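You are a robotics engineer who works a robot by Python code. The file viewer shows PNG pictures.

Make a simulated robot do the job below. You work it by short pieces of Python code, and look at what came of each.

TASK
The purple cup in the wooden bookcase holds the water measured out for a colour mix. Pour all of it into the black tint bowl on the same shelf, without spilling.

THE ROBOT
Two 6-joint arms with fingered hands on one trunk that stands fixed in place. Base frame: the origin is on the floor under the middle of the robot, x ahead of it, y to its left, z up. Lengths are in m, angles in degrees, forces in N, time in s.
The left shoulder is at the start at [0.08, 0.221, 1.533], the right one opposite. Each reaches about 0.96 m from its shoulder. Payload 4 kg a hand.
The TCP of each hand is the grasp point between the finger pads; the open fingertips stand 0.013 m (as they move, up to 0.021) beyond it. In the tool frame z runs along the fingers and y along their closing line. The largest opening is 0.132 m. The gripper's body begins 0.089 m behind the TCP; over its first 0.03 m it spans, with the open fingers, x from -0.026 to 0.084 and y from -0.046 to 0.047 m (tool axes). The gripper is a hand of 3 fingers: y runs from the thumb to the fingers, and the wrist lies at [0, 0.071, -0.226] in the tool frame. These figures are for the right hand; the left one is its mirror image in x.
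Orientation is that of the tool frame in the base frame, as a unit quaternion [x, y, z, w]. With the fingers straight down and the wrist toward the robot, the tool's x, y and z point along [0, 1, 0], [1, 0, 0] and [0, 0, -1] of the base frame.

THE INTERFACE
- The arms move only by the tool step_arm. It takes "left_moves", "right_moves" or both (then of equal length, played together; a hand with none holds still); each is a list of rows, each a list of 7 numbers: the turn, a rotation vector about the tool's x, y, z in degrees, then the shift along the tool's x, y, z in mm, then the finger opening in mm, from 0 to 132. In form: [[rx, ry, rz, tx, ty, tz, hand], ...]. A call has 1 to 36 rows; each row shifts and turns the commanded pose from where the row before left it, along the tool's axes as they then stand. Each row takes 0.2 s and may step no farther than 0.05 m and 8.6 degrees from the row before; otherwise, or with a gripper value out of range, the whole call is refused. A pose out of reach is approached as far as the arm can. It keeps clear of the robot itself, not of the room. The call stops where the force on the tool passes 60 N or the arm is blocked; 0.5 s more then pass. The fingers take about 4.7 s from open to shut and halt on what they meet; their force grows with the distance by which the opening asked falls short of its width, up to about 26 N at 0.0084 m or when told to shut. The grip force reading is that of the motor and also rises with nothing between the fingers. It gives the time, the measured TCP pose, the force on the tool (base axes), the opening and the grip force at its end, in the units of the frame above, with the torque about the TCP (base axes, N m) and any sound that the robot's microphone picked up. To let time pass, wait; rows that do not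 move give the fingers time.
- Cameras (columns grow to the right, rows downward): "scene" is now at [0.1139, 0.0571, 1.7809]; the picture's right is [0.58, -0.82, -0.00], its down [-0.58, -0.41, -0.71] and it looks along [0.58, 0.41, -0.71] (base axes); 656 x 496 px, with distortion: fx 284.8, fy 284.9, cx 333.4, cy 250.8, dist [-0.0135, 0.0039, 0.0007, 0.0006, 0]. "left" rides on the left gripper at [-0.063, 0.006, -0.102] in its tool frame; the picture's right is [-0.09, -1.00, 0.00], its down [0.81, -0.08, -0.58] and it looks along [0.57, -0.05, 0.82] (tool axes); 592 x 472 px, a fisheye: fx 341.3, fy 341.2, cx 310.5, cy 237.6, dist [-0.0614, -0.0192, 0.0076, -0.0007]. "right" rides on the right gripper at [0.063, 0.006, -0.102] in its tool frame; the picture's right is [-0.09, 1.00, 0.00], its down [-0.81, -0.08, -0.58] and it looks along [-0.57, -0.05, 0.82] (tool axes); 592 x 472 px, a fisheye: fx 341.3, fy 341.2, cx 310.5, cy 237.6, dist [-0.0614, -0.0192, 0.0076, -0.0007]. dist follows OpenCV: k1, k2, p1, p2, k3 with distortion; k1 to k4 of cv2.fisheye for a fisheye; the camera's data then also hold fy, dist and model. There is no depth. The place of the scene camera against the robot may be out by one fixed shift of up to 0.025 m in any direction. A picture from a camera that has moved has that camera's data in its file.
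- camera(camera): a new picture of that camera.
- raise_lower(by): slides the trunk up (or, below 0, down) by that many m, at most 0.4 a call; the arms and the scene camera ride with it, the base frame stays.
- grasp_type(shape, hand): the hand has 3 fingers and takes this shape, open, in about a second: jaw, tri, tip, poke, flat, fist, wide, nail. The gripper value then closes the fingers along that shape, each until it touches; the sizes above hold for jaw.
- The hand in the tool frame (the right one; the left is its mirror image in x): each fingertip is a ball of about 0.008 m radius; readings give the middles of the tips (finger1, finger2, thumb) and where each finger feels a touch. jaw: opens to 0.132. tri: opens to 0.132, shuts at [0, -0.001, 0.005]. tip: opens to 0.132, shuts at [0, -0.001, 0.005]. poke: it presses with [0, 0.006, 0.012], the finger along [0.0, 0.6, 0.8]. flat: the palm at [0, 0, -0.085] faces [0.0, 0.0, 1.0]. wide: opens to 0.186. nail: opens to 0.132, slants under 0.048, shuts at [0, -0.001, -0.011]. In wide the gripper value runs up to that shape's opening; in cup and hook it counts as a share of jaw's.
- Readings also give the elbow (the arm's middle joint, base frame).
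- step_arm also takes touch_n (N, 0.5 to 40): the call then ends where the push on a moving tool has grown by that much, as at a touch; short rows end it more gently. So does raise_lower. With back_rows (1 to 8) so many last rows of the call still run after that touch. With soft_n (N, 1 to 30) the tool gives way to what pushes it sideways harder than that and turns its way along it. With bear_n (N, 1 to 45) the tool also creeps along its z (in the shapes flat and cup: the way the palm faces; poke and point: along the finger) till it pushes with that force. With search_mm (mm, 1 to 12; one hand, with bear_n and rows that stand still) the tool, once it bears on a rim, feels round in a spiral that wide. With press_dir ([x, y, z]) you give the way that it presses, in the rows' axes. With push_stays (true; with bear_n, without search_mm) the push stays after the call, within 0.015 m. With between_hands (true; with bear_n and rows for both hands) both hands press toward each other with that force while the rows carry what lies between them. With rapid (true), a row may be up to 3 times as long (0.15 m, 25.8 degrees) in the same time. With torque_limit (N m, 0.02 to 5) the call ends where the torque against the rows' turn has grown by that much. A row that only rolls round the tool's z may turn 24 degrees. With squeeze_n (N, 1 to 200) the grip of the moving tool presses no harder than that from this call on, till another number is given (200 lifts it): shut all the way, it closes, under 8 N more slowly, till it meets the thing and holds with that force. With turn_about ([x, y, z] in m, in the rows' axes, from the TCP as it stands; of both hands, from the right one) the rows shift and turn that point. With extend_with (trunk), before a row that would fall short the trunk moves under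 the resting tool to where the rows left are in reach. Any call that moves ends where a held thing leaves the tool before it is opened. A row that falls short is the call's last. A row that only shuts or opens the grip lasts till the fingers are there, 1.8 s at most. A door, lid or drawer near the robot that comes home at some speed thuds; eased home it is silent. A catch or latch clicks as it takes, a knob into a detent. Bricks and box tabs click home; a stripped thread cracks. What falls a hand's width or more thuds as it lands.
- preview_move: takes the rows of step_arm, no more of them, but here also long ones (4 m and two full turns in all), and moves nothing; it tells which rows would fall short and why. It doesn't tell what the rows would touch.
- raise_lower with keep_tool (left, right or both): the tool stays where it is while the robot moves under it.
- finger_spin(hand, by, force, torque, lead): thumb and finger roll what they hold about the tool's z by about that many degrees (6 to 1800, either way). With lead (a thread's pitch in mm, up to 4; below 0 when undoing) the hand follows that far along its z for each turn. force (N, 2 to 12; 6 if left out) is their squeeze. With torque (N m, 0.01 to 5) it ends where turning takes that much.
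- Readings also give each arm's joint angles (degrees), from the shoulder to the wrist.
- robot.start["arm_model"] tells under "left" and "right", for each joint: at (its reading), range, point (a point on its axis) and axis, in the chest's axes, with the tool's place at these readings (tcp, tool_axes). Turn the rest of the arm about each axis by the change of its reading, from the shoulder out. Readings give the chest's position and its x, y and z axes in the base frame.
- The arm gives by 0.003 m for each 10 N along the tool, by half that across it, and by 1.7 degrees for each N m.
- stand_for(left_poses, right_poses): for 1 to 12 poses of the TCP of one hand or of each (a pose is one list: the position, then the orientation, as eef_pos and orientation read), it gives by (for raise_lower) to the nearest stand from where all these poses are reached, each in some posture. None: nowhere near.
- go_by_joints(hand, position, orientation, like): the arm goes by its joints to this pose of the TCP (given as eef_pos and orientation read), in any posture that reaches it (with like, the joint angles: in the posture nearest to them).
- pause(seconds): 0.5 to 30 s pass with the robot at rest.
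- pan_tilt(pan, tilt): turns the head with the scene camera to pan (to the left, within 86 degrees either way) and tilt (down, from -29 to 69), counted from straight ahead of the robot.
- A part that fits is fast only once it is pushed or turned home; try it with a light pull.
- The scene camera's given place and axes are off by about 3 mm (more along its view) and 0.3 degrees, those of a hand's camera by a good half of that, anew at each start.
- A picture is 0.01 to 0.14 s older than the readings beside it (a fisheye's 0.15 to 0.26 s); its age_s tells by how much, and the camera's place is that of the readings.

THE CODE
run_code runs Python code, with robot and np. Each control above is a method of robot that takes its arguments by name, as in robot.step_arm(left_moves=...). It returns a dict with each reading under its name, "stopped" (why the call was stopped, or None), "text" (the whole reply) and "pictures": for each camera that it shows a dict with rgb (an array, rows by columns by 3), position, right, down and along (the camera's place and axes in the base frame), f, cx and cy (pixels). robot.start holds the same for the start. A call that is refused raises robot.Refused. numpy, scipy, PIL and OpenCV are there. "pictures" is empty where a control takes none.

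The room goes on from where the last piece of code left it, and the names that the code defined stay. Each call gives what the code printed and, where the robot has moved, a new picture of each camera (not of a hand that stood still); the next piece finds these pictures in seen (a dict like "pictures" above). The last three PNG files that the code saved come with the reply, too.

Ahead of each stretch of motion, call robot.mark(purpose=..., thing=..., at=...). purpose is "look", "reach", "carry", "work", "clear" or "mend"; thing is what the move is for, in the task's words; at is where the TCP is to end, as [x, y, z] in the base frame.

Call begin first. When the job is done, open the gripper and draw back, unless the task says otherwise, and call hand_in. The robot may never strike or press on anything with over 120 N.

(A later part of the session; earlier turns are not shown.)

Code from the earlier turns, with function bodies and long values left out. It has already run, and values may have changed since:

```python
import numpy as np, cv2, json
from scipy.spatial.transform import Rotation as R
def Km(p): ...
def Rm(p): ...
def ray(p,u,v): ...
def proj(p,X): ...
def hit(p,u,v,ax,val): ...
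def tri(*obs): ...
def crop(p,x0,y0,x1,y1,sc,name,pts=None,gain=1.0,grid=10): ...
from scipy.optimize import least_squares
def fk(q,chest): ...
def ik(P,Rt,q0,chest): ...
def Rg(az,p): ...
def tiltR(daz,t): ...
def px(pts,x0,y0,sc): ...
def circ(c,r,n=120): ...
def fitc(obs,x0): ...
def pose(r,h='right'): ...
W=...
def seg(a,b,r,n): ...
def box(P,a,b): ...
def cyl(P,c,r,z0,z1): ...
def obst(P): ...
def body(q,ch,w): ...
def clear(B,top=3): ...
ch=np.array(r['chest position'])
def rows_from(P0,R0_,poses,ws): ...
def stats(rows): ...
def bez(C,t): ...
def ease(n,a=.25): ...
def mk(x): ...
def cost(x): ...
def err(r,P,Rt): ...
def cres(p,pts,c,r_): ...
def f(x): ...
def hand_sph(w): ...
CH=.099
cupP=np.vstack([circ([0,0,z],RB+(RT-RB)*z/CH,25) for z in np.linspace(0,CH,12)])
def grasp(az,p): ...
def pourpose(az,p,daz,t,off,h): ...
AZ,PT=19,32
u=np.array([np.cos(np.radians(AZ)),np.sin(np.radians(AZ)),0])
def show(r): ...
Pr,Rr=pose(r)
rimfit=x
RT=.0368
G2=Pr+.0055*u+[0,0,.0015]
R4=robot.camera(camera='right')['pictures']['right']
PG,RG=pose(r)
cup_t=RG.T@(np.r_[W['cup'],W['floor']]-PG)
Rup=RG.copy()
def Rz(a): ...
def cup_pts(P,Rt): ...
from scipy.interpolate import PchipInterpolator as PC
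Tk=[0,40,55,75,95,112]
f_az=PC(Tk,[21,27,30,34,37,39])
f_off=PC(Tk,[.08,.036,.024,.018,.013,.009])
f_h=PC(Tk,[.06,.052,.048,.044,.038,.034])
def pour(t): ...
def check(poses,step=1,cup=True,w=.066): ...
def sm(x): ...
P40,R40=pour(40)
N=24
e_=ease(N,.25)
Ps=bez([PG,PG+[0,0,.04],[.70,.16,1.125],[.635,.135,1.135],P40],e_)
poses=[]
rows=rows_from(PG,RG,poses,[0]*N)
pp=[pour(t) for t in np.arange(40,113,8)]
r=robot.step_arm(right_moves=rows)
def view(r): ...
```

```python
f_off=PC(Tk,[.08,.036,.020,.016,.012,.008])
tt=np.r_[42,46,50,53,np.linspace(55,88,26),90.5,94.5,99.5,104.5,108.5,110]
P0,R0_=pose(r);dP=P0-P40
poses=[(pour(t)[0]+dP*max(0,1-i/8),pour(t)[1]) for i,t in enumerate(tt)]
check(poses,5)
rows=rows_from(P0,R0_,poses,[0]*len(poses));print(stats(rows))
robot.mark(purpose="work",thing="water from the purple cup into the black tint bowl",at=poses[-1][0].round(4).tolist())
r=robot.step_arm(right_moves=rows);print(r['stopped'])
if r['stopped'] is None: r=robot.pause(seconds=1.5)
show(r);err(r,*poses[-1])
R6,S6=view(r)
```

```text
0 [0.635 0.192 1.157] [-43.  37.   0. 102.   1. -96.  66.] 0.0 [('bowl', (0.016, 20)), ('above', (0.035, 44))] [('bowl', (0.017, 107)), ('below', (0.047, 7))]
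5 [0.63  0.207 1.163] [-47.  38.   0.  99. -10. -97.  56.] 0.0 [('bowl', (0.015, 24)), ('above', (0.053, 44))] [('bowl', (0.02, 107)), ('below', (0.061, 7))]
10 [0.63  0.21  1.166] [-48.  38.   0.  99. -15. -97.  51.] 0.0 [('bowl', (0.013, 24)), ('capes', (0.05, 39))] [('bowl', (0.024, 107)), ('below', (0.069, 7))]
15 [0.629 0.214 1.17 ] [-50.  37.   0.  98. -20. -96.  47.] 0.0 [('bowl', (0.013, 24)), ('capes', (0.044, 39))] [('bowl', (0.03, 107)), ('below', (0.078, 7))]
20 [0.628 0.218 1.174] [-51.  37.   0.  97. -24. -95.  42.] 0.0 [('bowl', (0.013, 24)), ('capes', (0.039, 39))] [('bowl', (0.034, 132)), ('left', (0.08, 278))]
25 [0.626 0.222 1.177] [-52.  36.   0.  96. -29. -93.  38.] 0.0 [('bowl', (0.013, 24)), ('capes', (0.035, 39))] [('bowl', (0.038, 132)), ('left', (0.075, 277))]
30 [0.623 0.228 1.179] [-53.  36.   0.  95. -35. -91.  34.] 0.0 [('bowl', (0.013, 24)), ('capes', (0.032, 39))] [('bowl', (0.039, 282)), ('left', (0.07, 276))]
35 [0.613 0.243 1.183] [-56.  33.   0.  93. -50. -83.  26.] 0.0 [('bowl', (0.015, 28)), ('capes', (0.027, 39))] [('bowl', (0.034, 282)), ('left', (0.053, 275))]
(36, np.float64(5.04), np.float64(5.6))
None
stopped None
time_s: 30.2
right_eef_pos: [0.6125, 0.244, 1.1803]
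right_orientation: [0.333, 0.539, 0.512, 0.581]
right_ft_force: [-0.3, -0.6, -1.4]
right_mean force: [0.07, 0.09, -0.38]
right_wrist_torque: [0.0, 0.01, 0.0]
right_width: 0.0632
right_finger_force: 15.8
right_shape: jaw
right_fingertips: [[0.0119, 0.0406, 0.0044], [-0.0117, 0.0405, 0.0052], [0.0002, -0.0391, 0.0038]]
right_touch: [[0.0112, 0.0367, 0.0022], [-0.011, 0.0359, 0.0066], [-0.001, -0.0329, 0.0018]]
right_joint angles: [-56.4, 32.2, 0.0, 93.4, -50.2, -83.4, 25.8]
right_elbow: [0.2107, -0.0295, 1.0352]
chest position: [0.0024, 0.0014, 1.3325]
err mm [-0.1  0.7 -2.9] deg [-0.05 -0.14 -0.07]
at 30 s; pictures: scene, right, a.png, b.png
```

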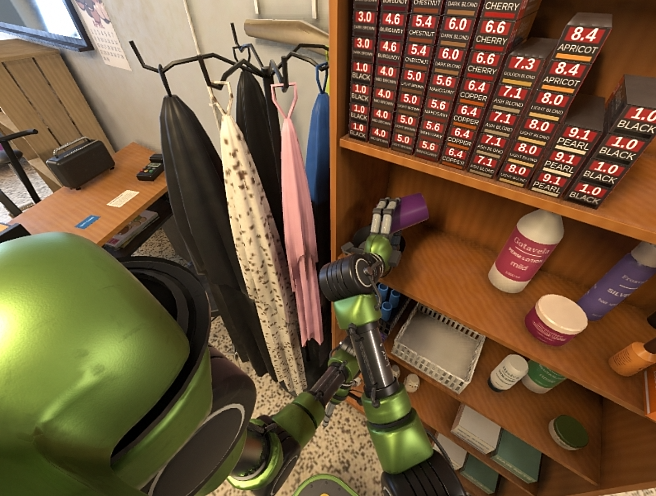

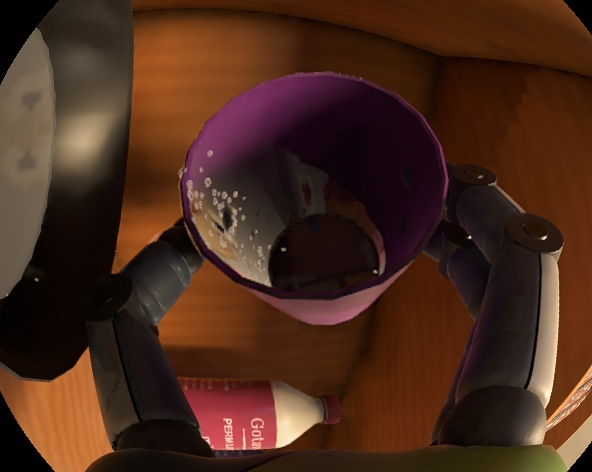

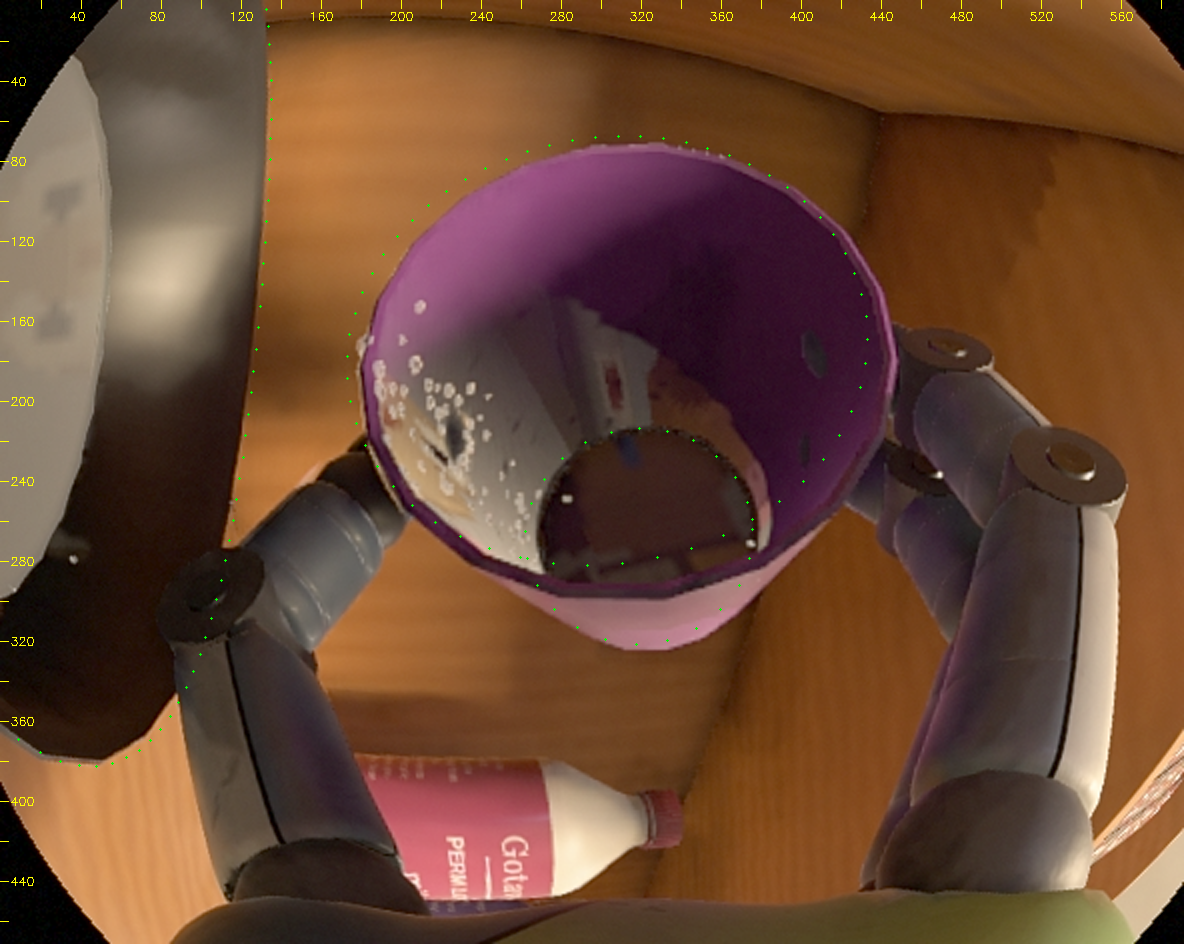

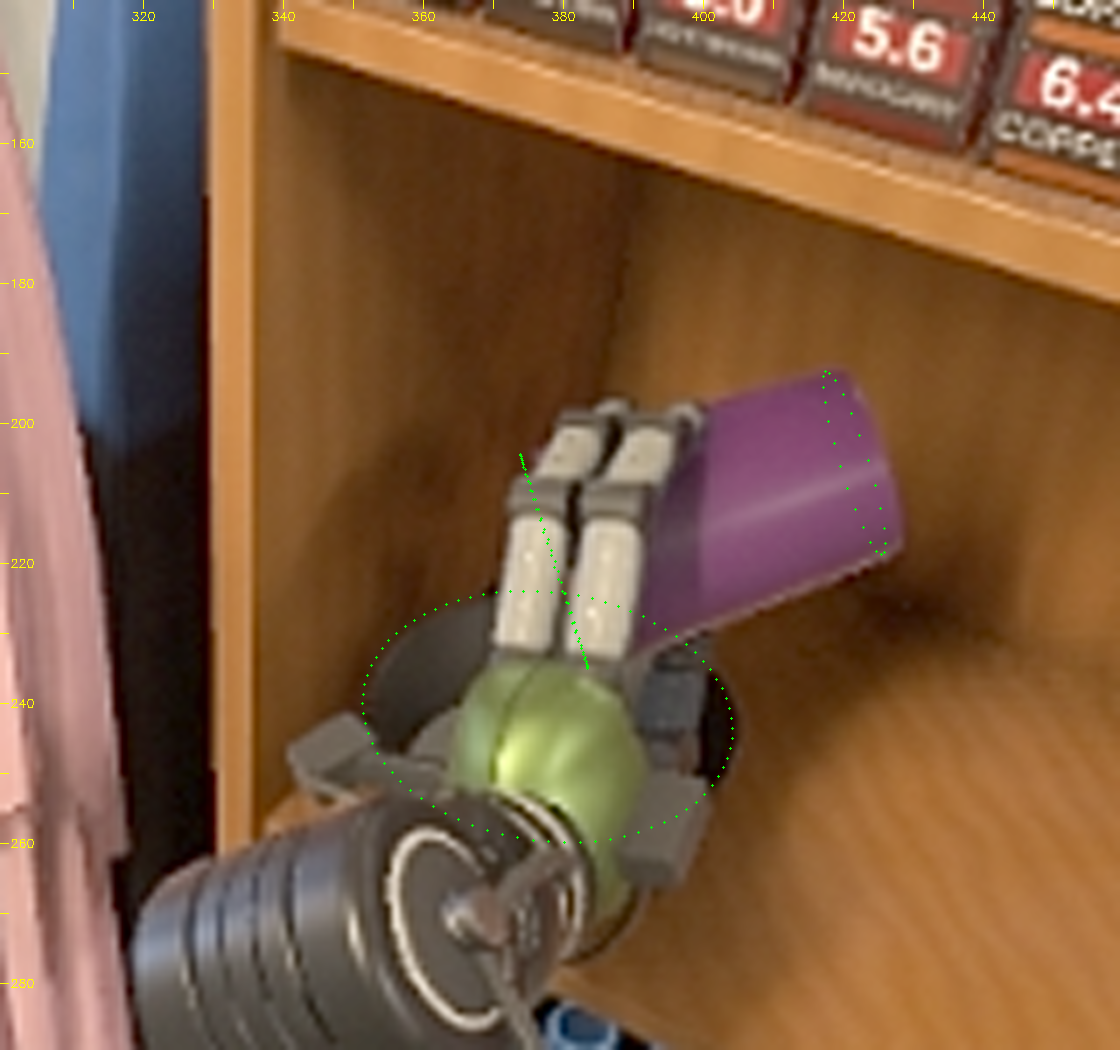

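```python
c6=px([(364,370),(376,305),(415,243),(475,194),(540,162),(600,146),(660,144),(720,152),(790,184),(845,232),(882,295),(896,360),(885,430),(845,500),(770,566),(675,597),(560,596),(475,566),(408,510),(372,440)],0,0,2)
d6=px([(575,626),(610,645),(650,650),(690,645),(725,625)],0,0,2)
P0,R0_=pose(r)
def cupfit(x):
    Rc=R0_@Rup.T@R.from_rotvec([x[3]-1,x[4]-1,0]).as_matrix();c=P0+R0_@(cup_t+Rup.T@(np.array([0,0,.063])+x[:3]-1));o=[]
    for pts,z,rr in((c6,CH,.0367),(d6,0,.031)):
        Pp=proj(R6,c+circ([0,0,z-.063],rr,360)@Rc.T).astype(np.float32)
        o+=[cv2.pointPolygonTest(Pp.reshape(-1,1,2),(float(a),float(b)),True) for a,b in pts]
    return o
o=least_squares(cupfit,np.ones(5),diff_step=3e-4,jac='3-point');print((o.x[:3]-1)*1000,np.degrees(o.x[3:]-1),np.abs(o.fun).max())
corr=-np.r_[o.x[3:]-1,0]
# dense way back
dense=[pour(t) for t in np.linspace(110,40,71)]
PE=PG+[-.004,-.002,.007]
aa=np.linspace(1,0,120)[1:]
for P,a in zip(bez([PE,PE+[0,0,.033],[.70,.16,1.127],[.638,.135,1.137],P40],aa),aa):
    t=40*np.clip((a-.5)/.5,0,1)**1.4;az=AZ+(27-AZ)*sm(a)
    dense.append((P,R.from_rotvec(corr*sm(1-a)).as_matrix()@tiltR(az+91,t)@Rz(az-AZ)@Rup))
ds=[np.hypot(np.linalg.norm(b[0]-a[0])/.014,np.degrees(R.from_matrix(a[1].T@b[1]).magnitude())/7) for a,b in zip(dense,dense[1:])];sl=np.r_[0,np.cumsum(ds)]
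from scipy.spatial.transform import Slerp
N=32;se=np.minimum(ease(N,.16)*sl[-1],sl[-1]);DP=np.array([d[0] for d in dense]);dP=P0-dense[0][0]
Rs=Slerp(sl,R.from_matrix([d[1] for d in dense]))(se).as_matrix()
poses=[(np.array([np.interp(v,sl,DP[:,k]) for k in range(3)])+dP*max(0,1-i/3)+[0,0,.003*np.sin(np.pi*min(1,v/sl[-1]/.65))],Rs[i]) for i,v in enumerate(se)]
check(poses,2);rows=rows_from(P0,R0_,poses,[0]*N);print(stats(rows))
```

```text
[-2.1247 -4.1367  0.4122] [ 0.4987 -1.6296] 1.391630229938238
0 [0.613 0.244 1.18 ] [-56.  33.   0.  92. -50. -83.  26.] 0.0 [('bowl', (0.012, 24)), ('capes', (0.027, 39))] [('bowl', (0.031, 282)), ('left', (0.053, 275))]
2 [0.616 0.239 1.182] [-56.  34.   0.  93. -46. -86.  28.] 0.0 [('bowl', (0.014, 24)), ('capes', (0.027, 39))] [('bowl', (0.035, 282)), ('left', (0.058, 275))]
4 [0.621 0.231 1.182] [-54.  35.   0.  95. -39. -89.  32.] 0.0 [('bowl', (0.014, 24)), ('capes', (0.03, 39))] [('bowl', (0.039, 282)), ('left', (0.066, 276))]
6 [0.626 0.222 1.179] [-52.  37.   0.  96. -30. -93.  38.] 0.0 [('bowl', (0.015, 24)), ('capes', (0.035, 39))] [('bowl', (0.041, 132)), ('left', (0.075, 277))]
8 [0.629 0.214 1.174] [-50.  38.   0.  98. -20. -96.  46.] 0.0 [('bowl', (0.016, 24)), ('capes', (0.043, 39))] [('bowl', (0.033, 107)), ('below', (0.083, 7))]
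10 [0.63  0.208 1.166] [-48.  38.   0.  99. -11. -97.  55.] 0.0 [('bowl', (0.016, 24)), ('capes', (0.055, 39))] [('bowl', (0.023, 107)), ('below', (0.065, 7))]
12 [0.633 0.197 1.159] [-45.  37.   0. 101.  -3. -96.  63.] 0.0 [('bowl', (0.016, 20)), ('above', (0.041, 44))] [('bowl', (0.017, 107)), ('below', (0.051, 7))]
14 [0.636 0.182 1.153] [-41.  36.   0. 104.   6. -95.  69.] 0.0 [('bowl', (0.015, 20)), ('above', (0.031, 44))] [('bowl', (0.019, 132)), ('below', (0.041, 7))]
16 [0.642 0.168 1.146] [-36.  35.   0. 106.  17. -92.  74.] 0.0 [('bowl', (0.016, 20)), ('above', (0.02, 44))] [('bowl', (0.024, 132)), ('below', (0.033, 7))]
18 [0.656 0.163 1.14 ] [-32.  34.   0. 104.  26. -87.  79.] 0.0 [('above', (0.012, 44)), ('bowl', (0.021, 20))] [('below', (0.029, 7)), ('bowl', (0.029, 133))]
20 [0.674 0.168 1.137] [-30.  35.   0. 100.  33. -81.  82.] 0.0 [('above', (0.014, 44)), ('bowl', (0.027, 21))] [('below', (0.028, 7)), ('bowl', (0.031, 108))]
22 [0.694 0.182 1.135] [-29.  37.   0.  95.  36. -75.  84.] 0.0 [('above', (0.02, 44)), ('bowl', (0.033, 21))] [('below', (0.028, 1)), ('bowl', (0.032, 109))]
24 [0.713 0.2   1.134] [-31.  40.   0.  88.  34. -72.  84.] 0.0 [('above', (0.02, 44)), ('bowl', (0.037, 23))] [('below', (0.027, 1)), ('bowl', (0.037, 110))]
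26 [0.73  0.221 1.131] [-32.  44.   0.  82.  32. -68.  84.] 0.0 [('above', (0.022, 44)), ('back', (0.038, 0))] [('below', (0.024, 1)), ('back', (0.032, 275))]
28 [0.741 0.238 1.123] [-33.  46.   0.  76.  31. -65.  84.] 0.0 [('back', (0.028, 0)), ('above', (0.029, 44))] [('below', (0.016, 1)), ('back', (0.021, 275))]
30 [0.743 0.242 1.114] [-33.  46.   0.  75.  31. -63.  83.] 0.0 [('bowl', (0.023, 45)), ('back', (0.025, 0))] [('below', (0.007, 1)), ('back', (0.018, 275))]
31 [0.743 0.242 1.113] [-33.  46.   0.  75.  31. -63.  83.] 0.0 [('bowl', (0.022, 45)), ('back', (0.025, 0))] [('below', (0.006, 1)), ('back', (0.018, 275))]
(32, np.float64(6.28), np.float64(13.5))
at 30 s; pictures: none, as the robot has not moved
```

```python
robot.mark(purpose="carry",thing="purple cup",at=(PE-[0,0,.007]).round(4).tolist())
r=robot.step_arm(right_moves=rows);print(r['stopped']);err(r,*poses[-1])
if r['stopped'] is None:
    P0,R0_=pose(r);dz=P0[2]-(PG[2]-.003);n=max(2,int(np.ceil(dz/.0018)))
    rows=rows_from(P0,R0_,[(P0-[0,0,dz*(i+1)/n],R0_) for i in range(n)],[0]*n)
    r=robot.step_arm(right_moves=rows,touch_n=2.5)
show(r)
R7,S7=view(r)
```

```text
None
err mm [ 0.  -0.6  1.1] deg [0.06 0.01 0.3 ]
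stopped stopped in row 7 (right hand): the force on the tool changed by as much as was asked; the commanded pose now lies on the row's line, as far along as the tool got
time_s: 39.0
right_eef_pos: [0.7432, 0.2413, 1.107]
right_orientation: [0.868, 0.149, 0.466, -0.078]
right_ft_force: [0.1, -0.1, 1.3]
right_wrist_torque: [-0.06, -0.03, 0.05]
right_width: 0.0632
right_finger_force: 16.2
right_shape: jaw
right_fingertips: [[0.0119, 0.0406, 0.0044], [-0.0117, 0.0405, 0.0052], [0.0002, -0.0391, 0.0038]]
right_touch: [[0.011, 0.0358, 0.0032], [-0.0116, 0.0357, 0.0063], [-0.0016, -0.0326, 0.002]]
right_joint angles: [-33.3, 44.8, 0.0, 75.5, 31.7, -62.9, 82.8]
right_elbow: [0.3223, -0.0647, 1.0948]
right joints allow a turn about the tool's z of: [60.0, -280.0]
chest position: [0.0028, 0.0002, 1.3321]
stopped in row 7 (right hand): the force on the tool changed by as much as was asked; the commanded pose now lies on the row's line, as far along as the tool got
at 39 s; pictures: scene, right, a.png, b.png
```

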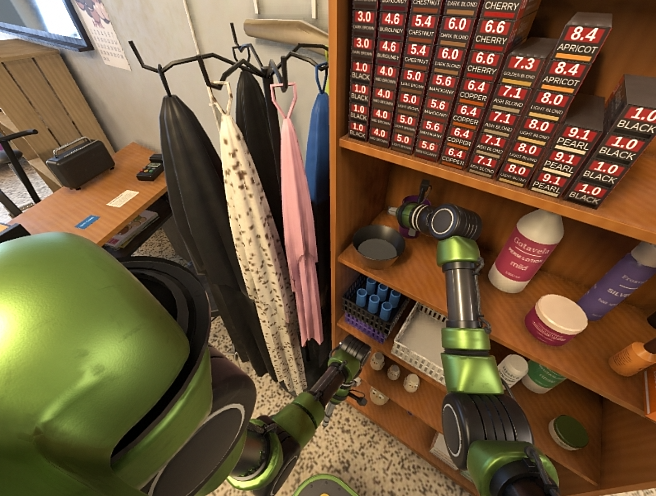

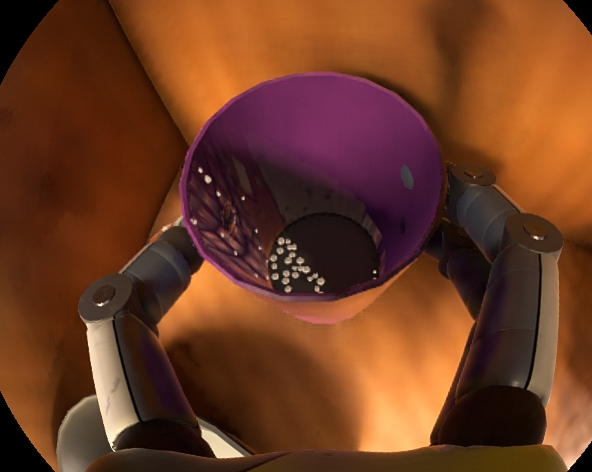

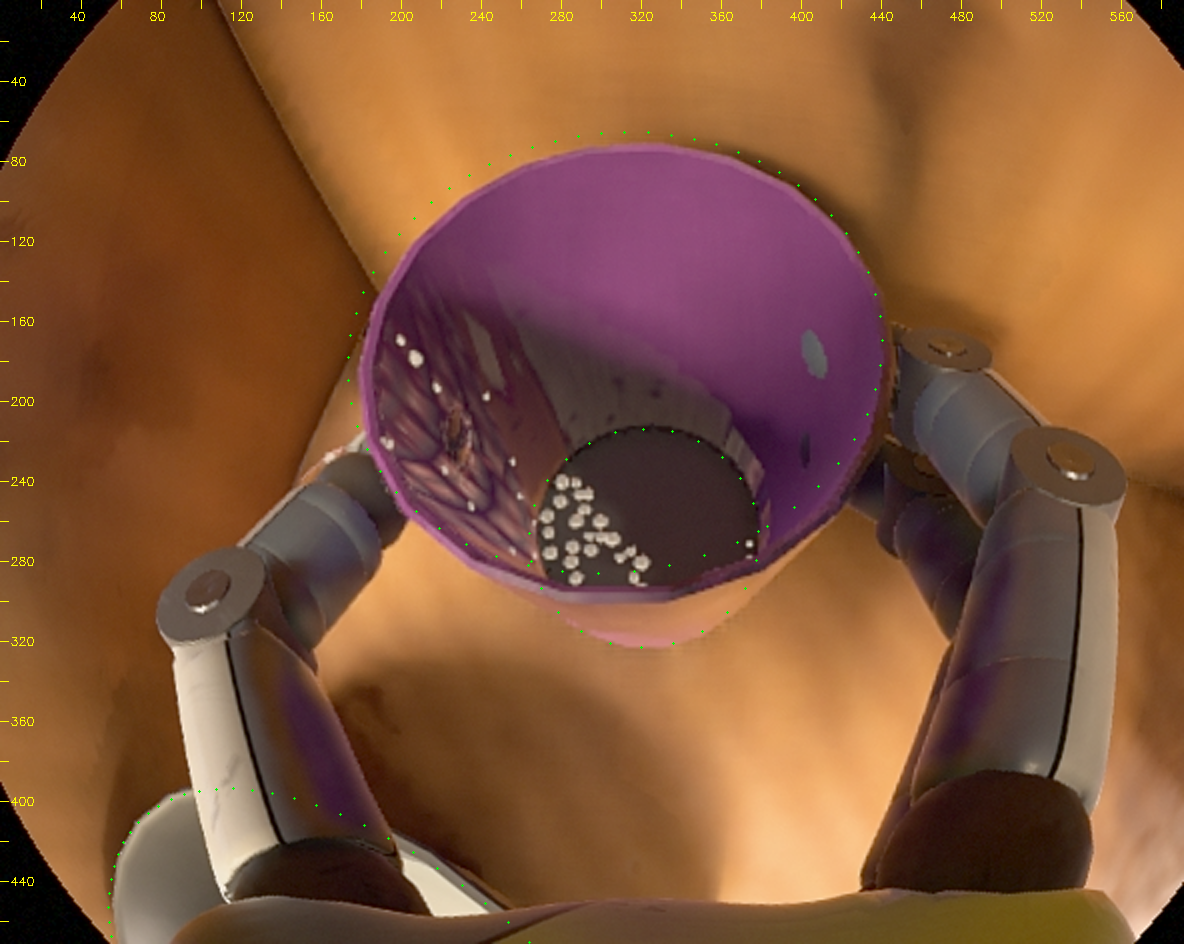

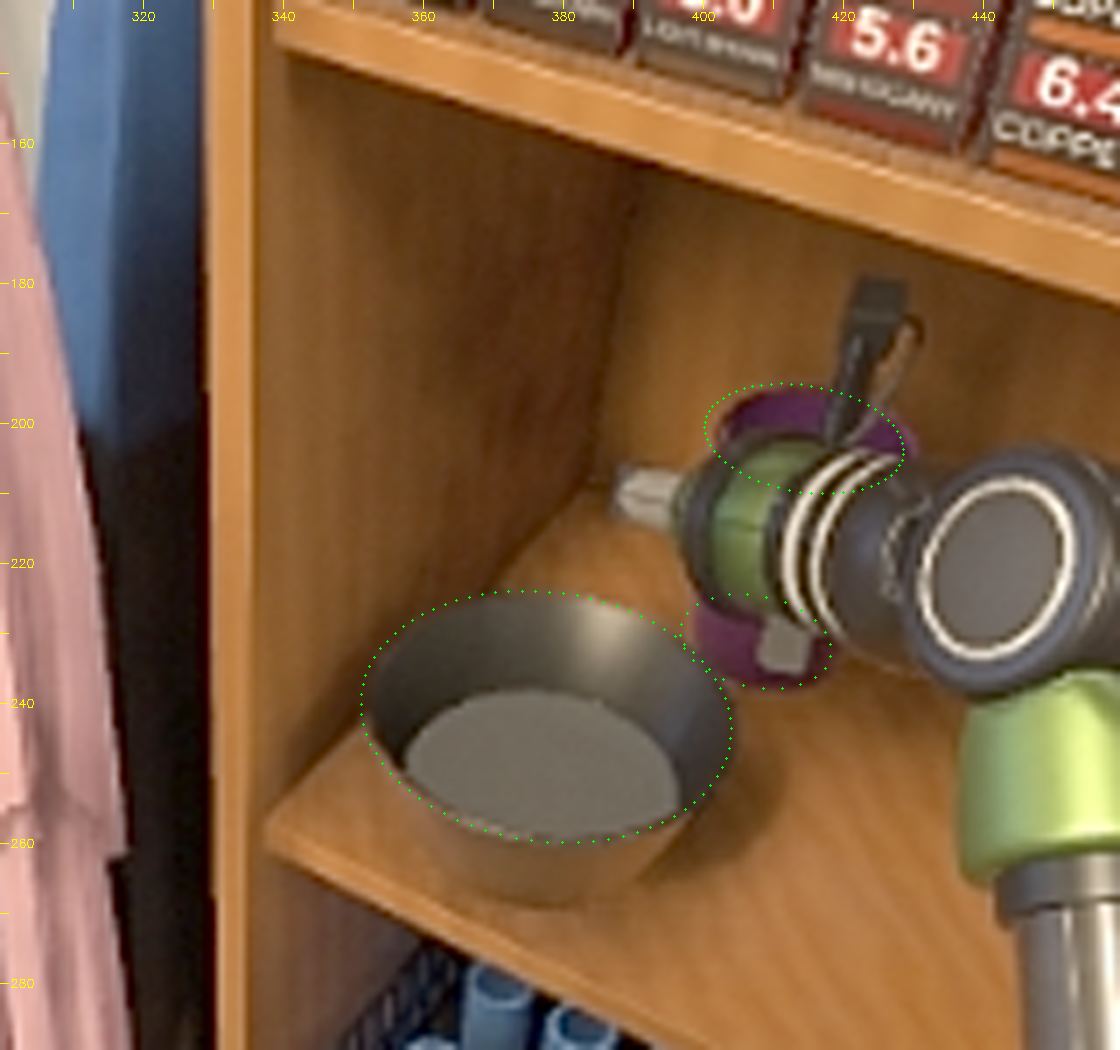

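```python
P0,R0_=pose(r);N=17;e_=ease(N,.3);PEnd=np.array([.475,.095,1.16])
Ps=bez([P0,P0-.12*u+[0,0,.042],[.55,.14,1.162],PEnd],e_)
Re=Rg(28,28);dR=R.from_matrix(R0_@Rg(AZ,34).T).as_rotvec()
poses=[(P,R.from_rotvec(dR*(1-a)).as_matrix()@Rg(AZ+9*sm((a-.2)/.8),34-6*min(1,1.6*a))) for P,a in zip(Ps,e_)]
check(poses,1,False,.1)
q=np.array(r['right_joint angles']);mn=1
for P,Rt in poses:
    q,e=ik(P,Rt,q,ch);mn=min(mn,clear(body(q,ch,.1),1)[0][1][0])
rows=rows_from(P0,R0_,poses,[100]*N);pv=robot.preview_move(right_moves=rows)['text'];print(stats(rows),mn,pv)
if mn>.012 and 'every row is in reach' in pv:
    robot.mark(purpose="clear",thing="purple cup",at=PEnd.tolist())
    r=robot.step_arm(right_moves=[[0,0,0,0,0,0,100]]);print(r['right_width'],r['stopped'])
    if r['right_width']>.093:
        r=robot.step_arm(right_moves=rows)
    show(r)
    R8=robot.camera(camera='right')['pictures']['right'];S8=robot.camera(camera='scene')['pictures']['scene']
    crop(S8,325,180,445,280,10,'a.png',gain=1.5);crop(R8,100,0,420,240,4,'b.png',gain=1.5)
```

```text
0 [0.74  0.24  1.108] [-33.  45.   0.  75.  32. -63.  83.] 0.0 [('bowl', (0.017, 45)), ('back', (0.022, 0))] 
1 [0.732 0.237 1.111] [-34.  44.   0.  78.  31. -64.  84.] 0.0 [('bowl', (0.019, 45)), ('back', (0.031, 0))] 
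2 [0.719 0.232 1.116] [-34.  42.   0.  82.  30. -66.  85.] 0.0 [('bowl', (0.021, 24)), ('above', (0.038, 44))] 
3 [0.7   0.225 1.122] [-34.  39.   0.  88.  29. -68.  87.] 0.0 [('bowl', (0.017, 22)), ('above', (0.034, 44))] 
4 [0.677 0.215 1.129] [-35.  36.   0.  95.  28. -70.  89.] 0.0 [('bowl', (0.015, 20)), ('above', (0.03, 44))] 
5 [0.652 0.202 1.137] [-35.  33.   0. 101.  27. -73.  90.] 0.0 [('bowl', (0.022, 20)), ('above', (0.034, 44))] 
6 [0.629 0.19  1.143] [-35.  30.   0. 108.  28. -75.  91.] 0.0 [('bowl', (0.029, 20)), ('above', (0.044, 44))] 
7 [0.606 0.177 1.148] [-35.  27.   0. 113.  28. -78.  91.] 0.0 [('bowl', (0.034, 20)), ('above', (0.052, 39))] 
8 [0.584 0.164 1.152] [-35.  25.   0. 119.  30. -80.  91.] 0.0 [('bowl', (0.038, 20)), ('above', (0.05, 39))] 
9 [0.563 0.151 1.155] [-34.  22.   0. 124.  31. -82.  91.] 0.0 [('bowl', (0.044, 20)), ('above', (0.053, 39))] 
10 [0.542 0.138 1.158] [-34.  20.   0. 128.  33. -84.  91.] 0.0 [('bowl', (0.057, 20)), ('above', (0.061, 39))] 
11 [0.522 0.125 1.159] [-33.  18.   0. 132.  34. -87.  91.] 0.0 [('above', (0.073, 39)), ('bowl', (0.075, 20))] 
12 [0.505 0.114 1.16 ] [-33.  16.   0. 136.  35. -88.  92.] 0.0 [('above', (0.085, 39)), ('bowl', (0.093, 20))] 
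13 [0.492 0.105 1.16 ] [-33.  14.   0. 139.  36. -89.  92.] 0.0 [('above', (0.096, 39)), ('below', (0.099, 10))] 
14 [0.482 0.1   1.16 ] [-32.  13.   0. 141.  36. -90.  93.] 0.0 [('below', (0.101, 10)), ('above', (0.104, 39))] 
15 [0.477 0.096 1.16 ] [-32.  12.   0. 142.  36. -90.  93.] 0.0 [('below', (0.102, 10)), ('above', (0.109, 39))] 
16 [0.475 0.095 1.16 ] [-32.  12.   0. 142.  36. -91.  93.] 0.0 [('below', (0.103, 10)), ('above', (0.11, 39))] 
(17, np.float64(1.58), np.float64(28.6)) 0.015 every row is in reach
right fingertips at the last pose, as now bent (base frame): [[0.502, 0.065, 1.168], [0.492, 0.06, 1.147], [0.459, 0.133, 1.158]]
0.0999 None
stopped None
time_s: 44.8
right_eef_pos: [0.4733, 0.0972, 1.1607]
right_orientation: [0.833, 0.204, 0.499, -0.124]
right_ft_force: [-0.2, 0.0, -0.9]
right_wrist_torque: [0.01, -0.01, 0.01]
right_width: 0.0999
right_finger_force: 0.2
right_shape: jaw
right_fingertips: [[0.0118, 0.0574, 0.0068], [-0.0119, 0.0579, 0.006], [0.0008, -0.0584, 0.0036]]
right_joint angles: [-33.1, 12.0, 0.0, 142.7, 35.1, -90.4, 93.6]
right_elbow: [0.1779, -0.1566, 0.9743]
right joints allow a turn about the tool's z of: [70.0, -30.0]
chest position: [0.0025, -0.0001, 1.3332]
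at 45 s; pictures: scene, right, a.png, b.png
```

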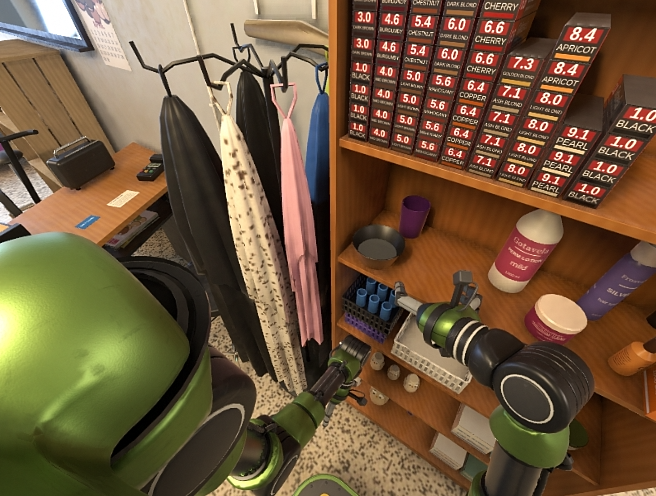

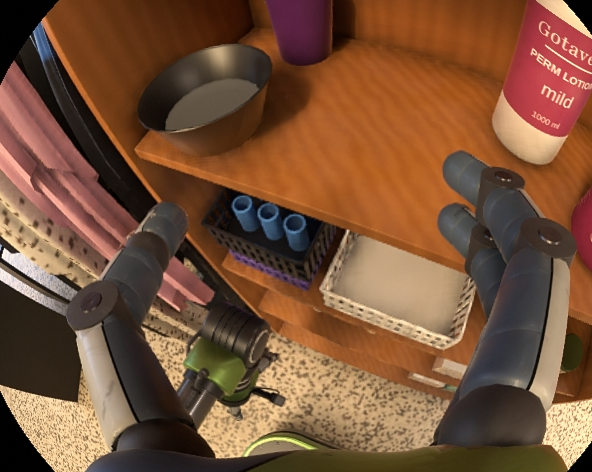

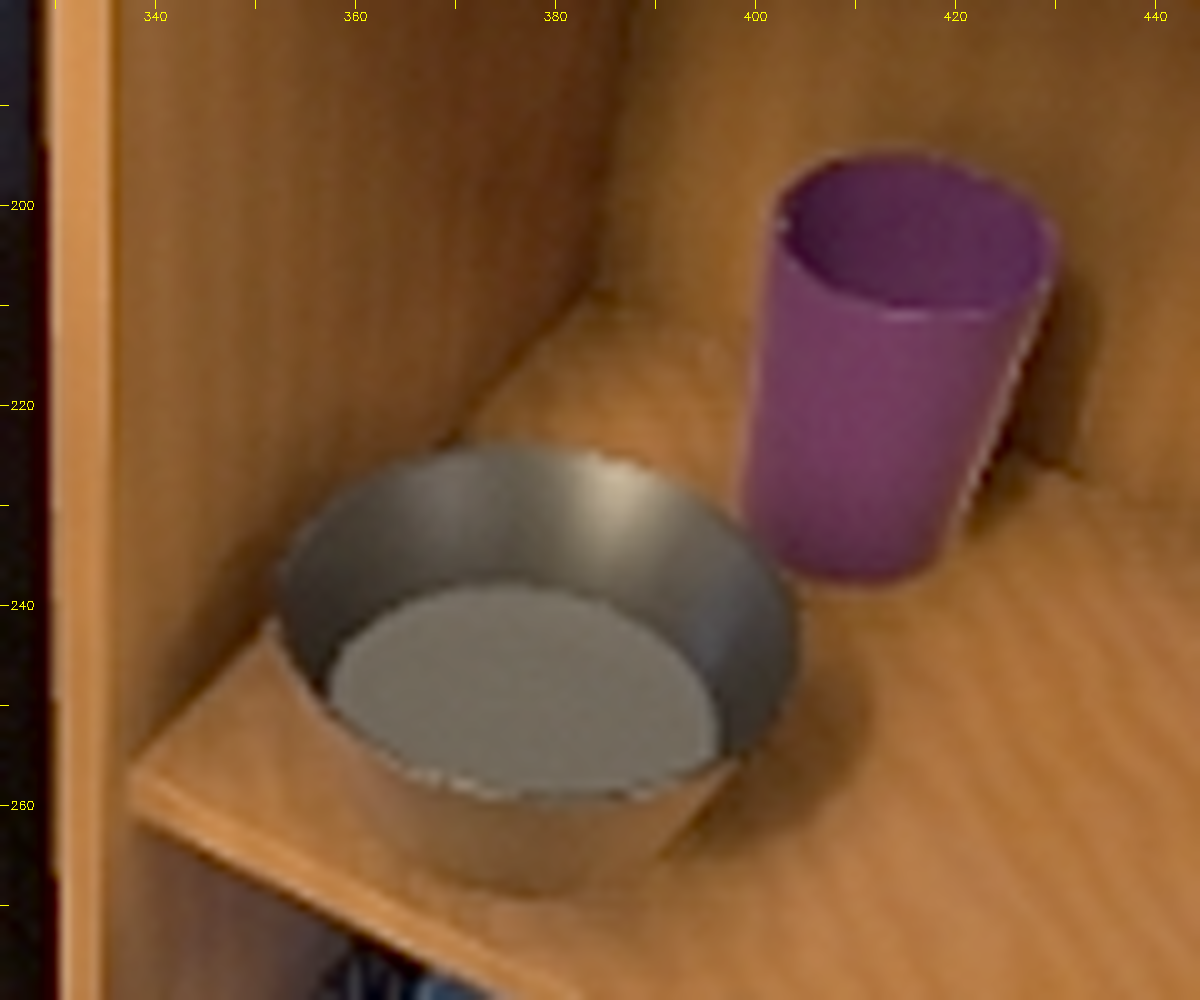

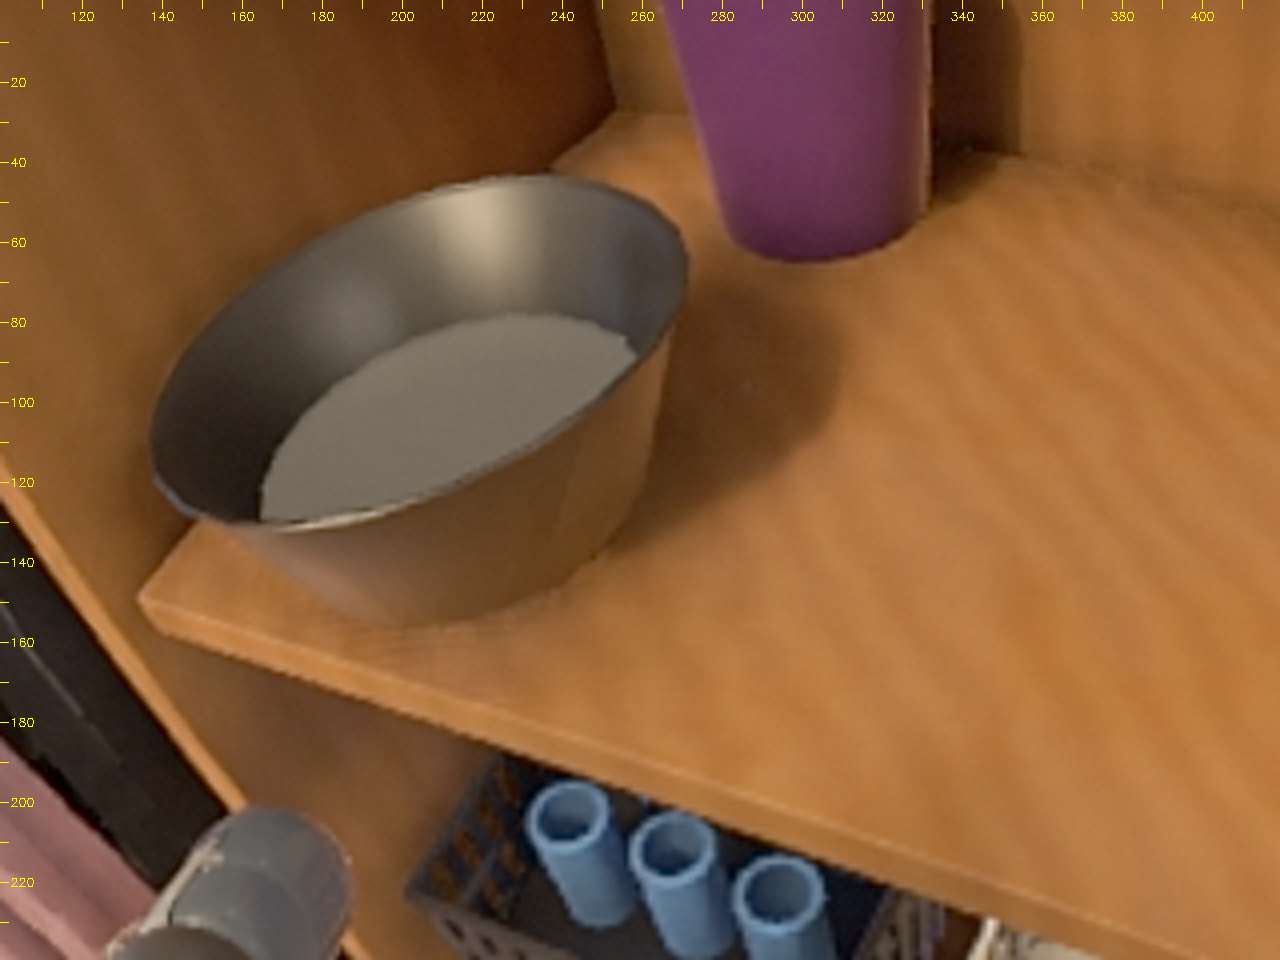

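Request:
hand_in()

```text
Handed in.
```

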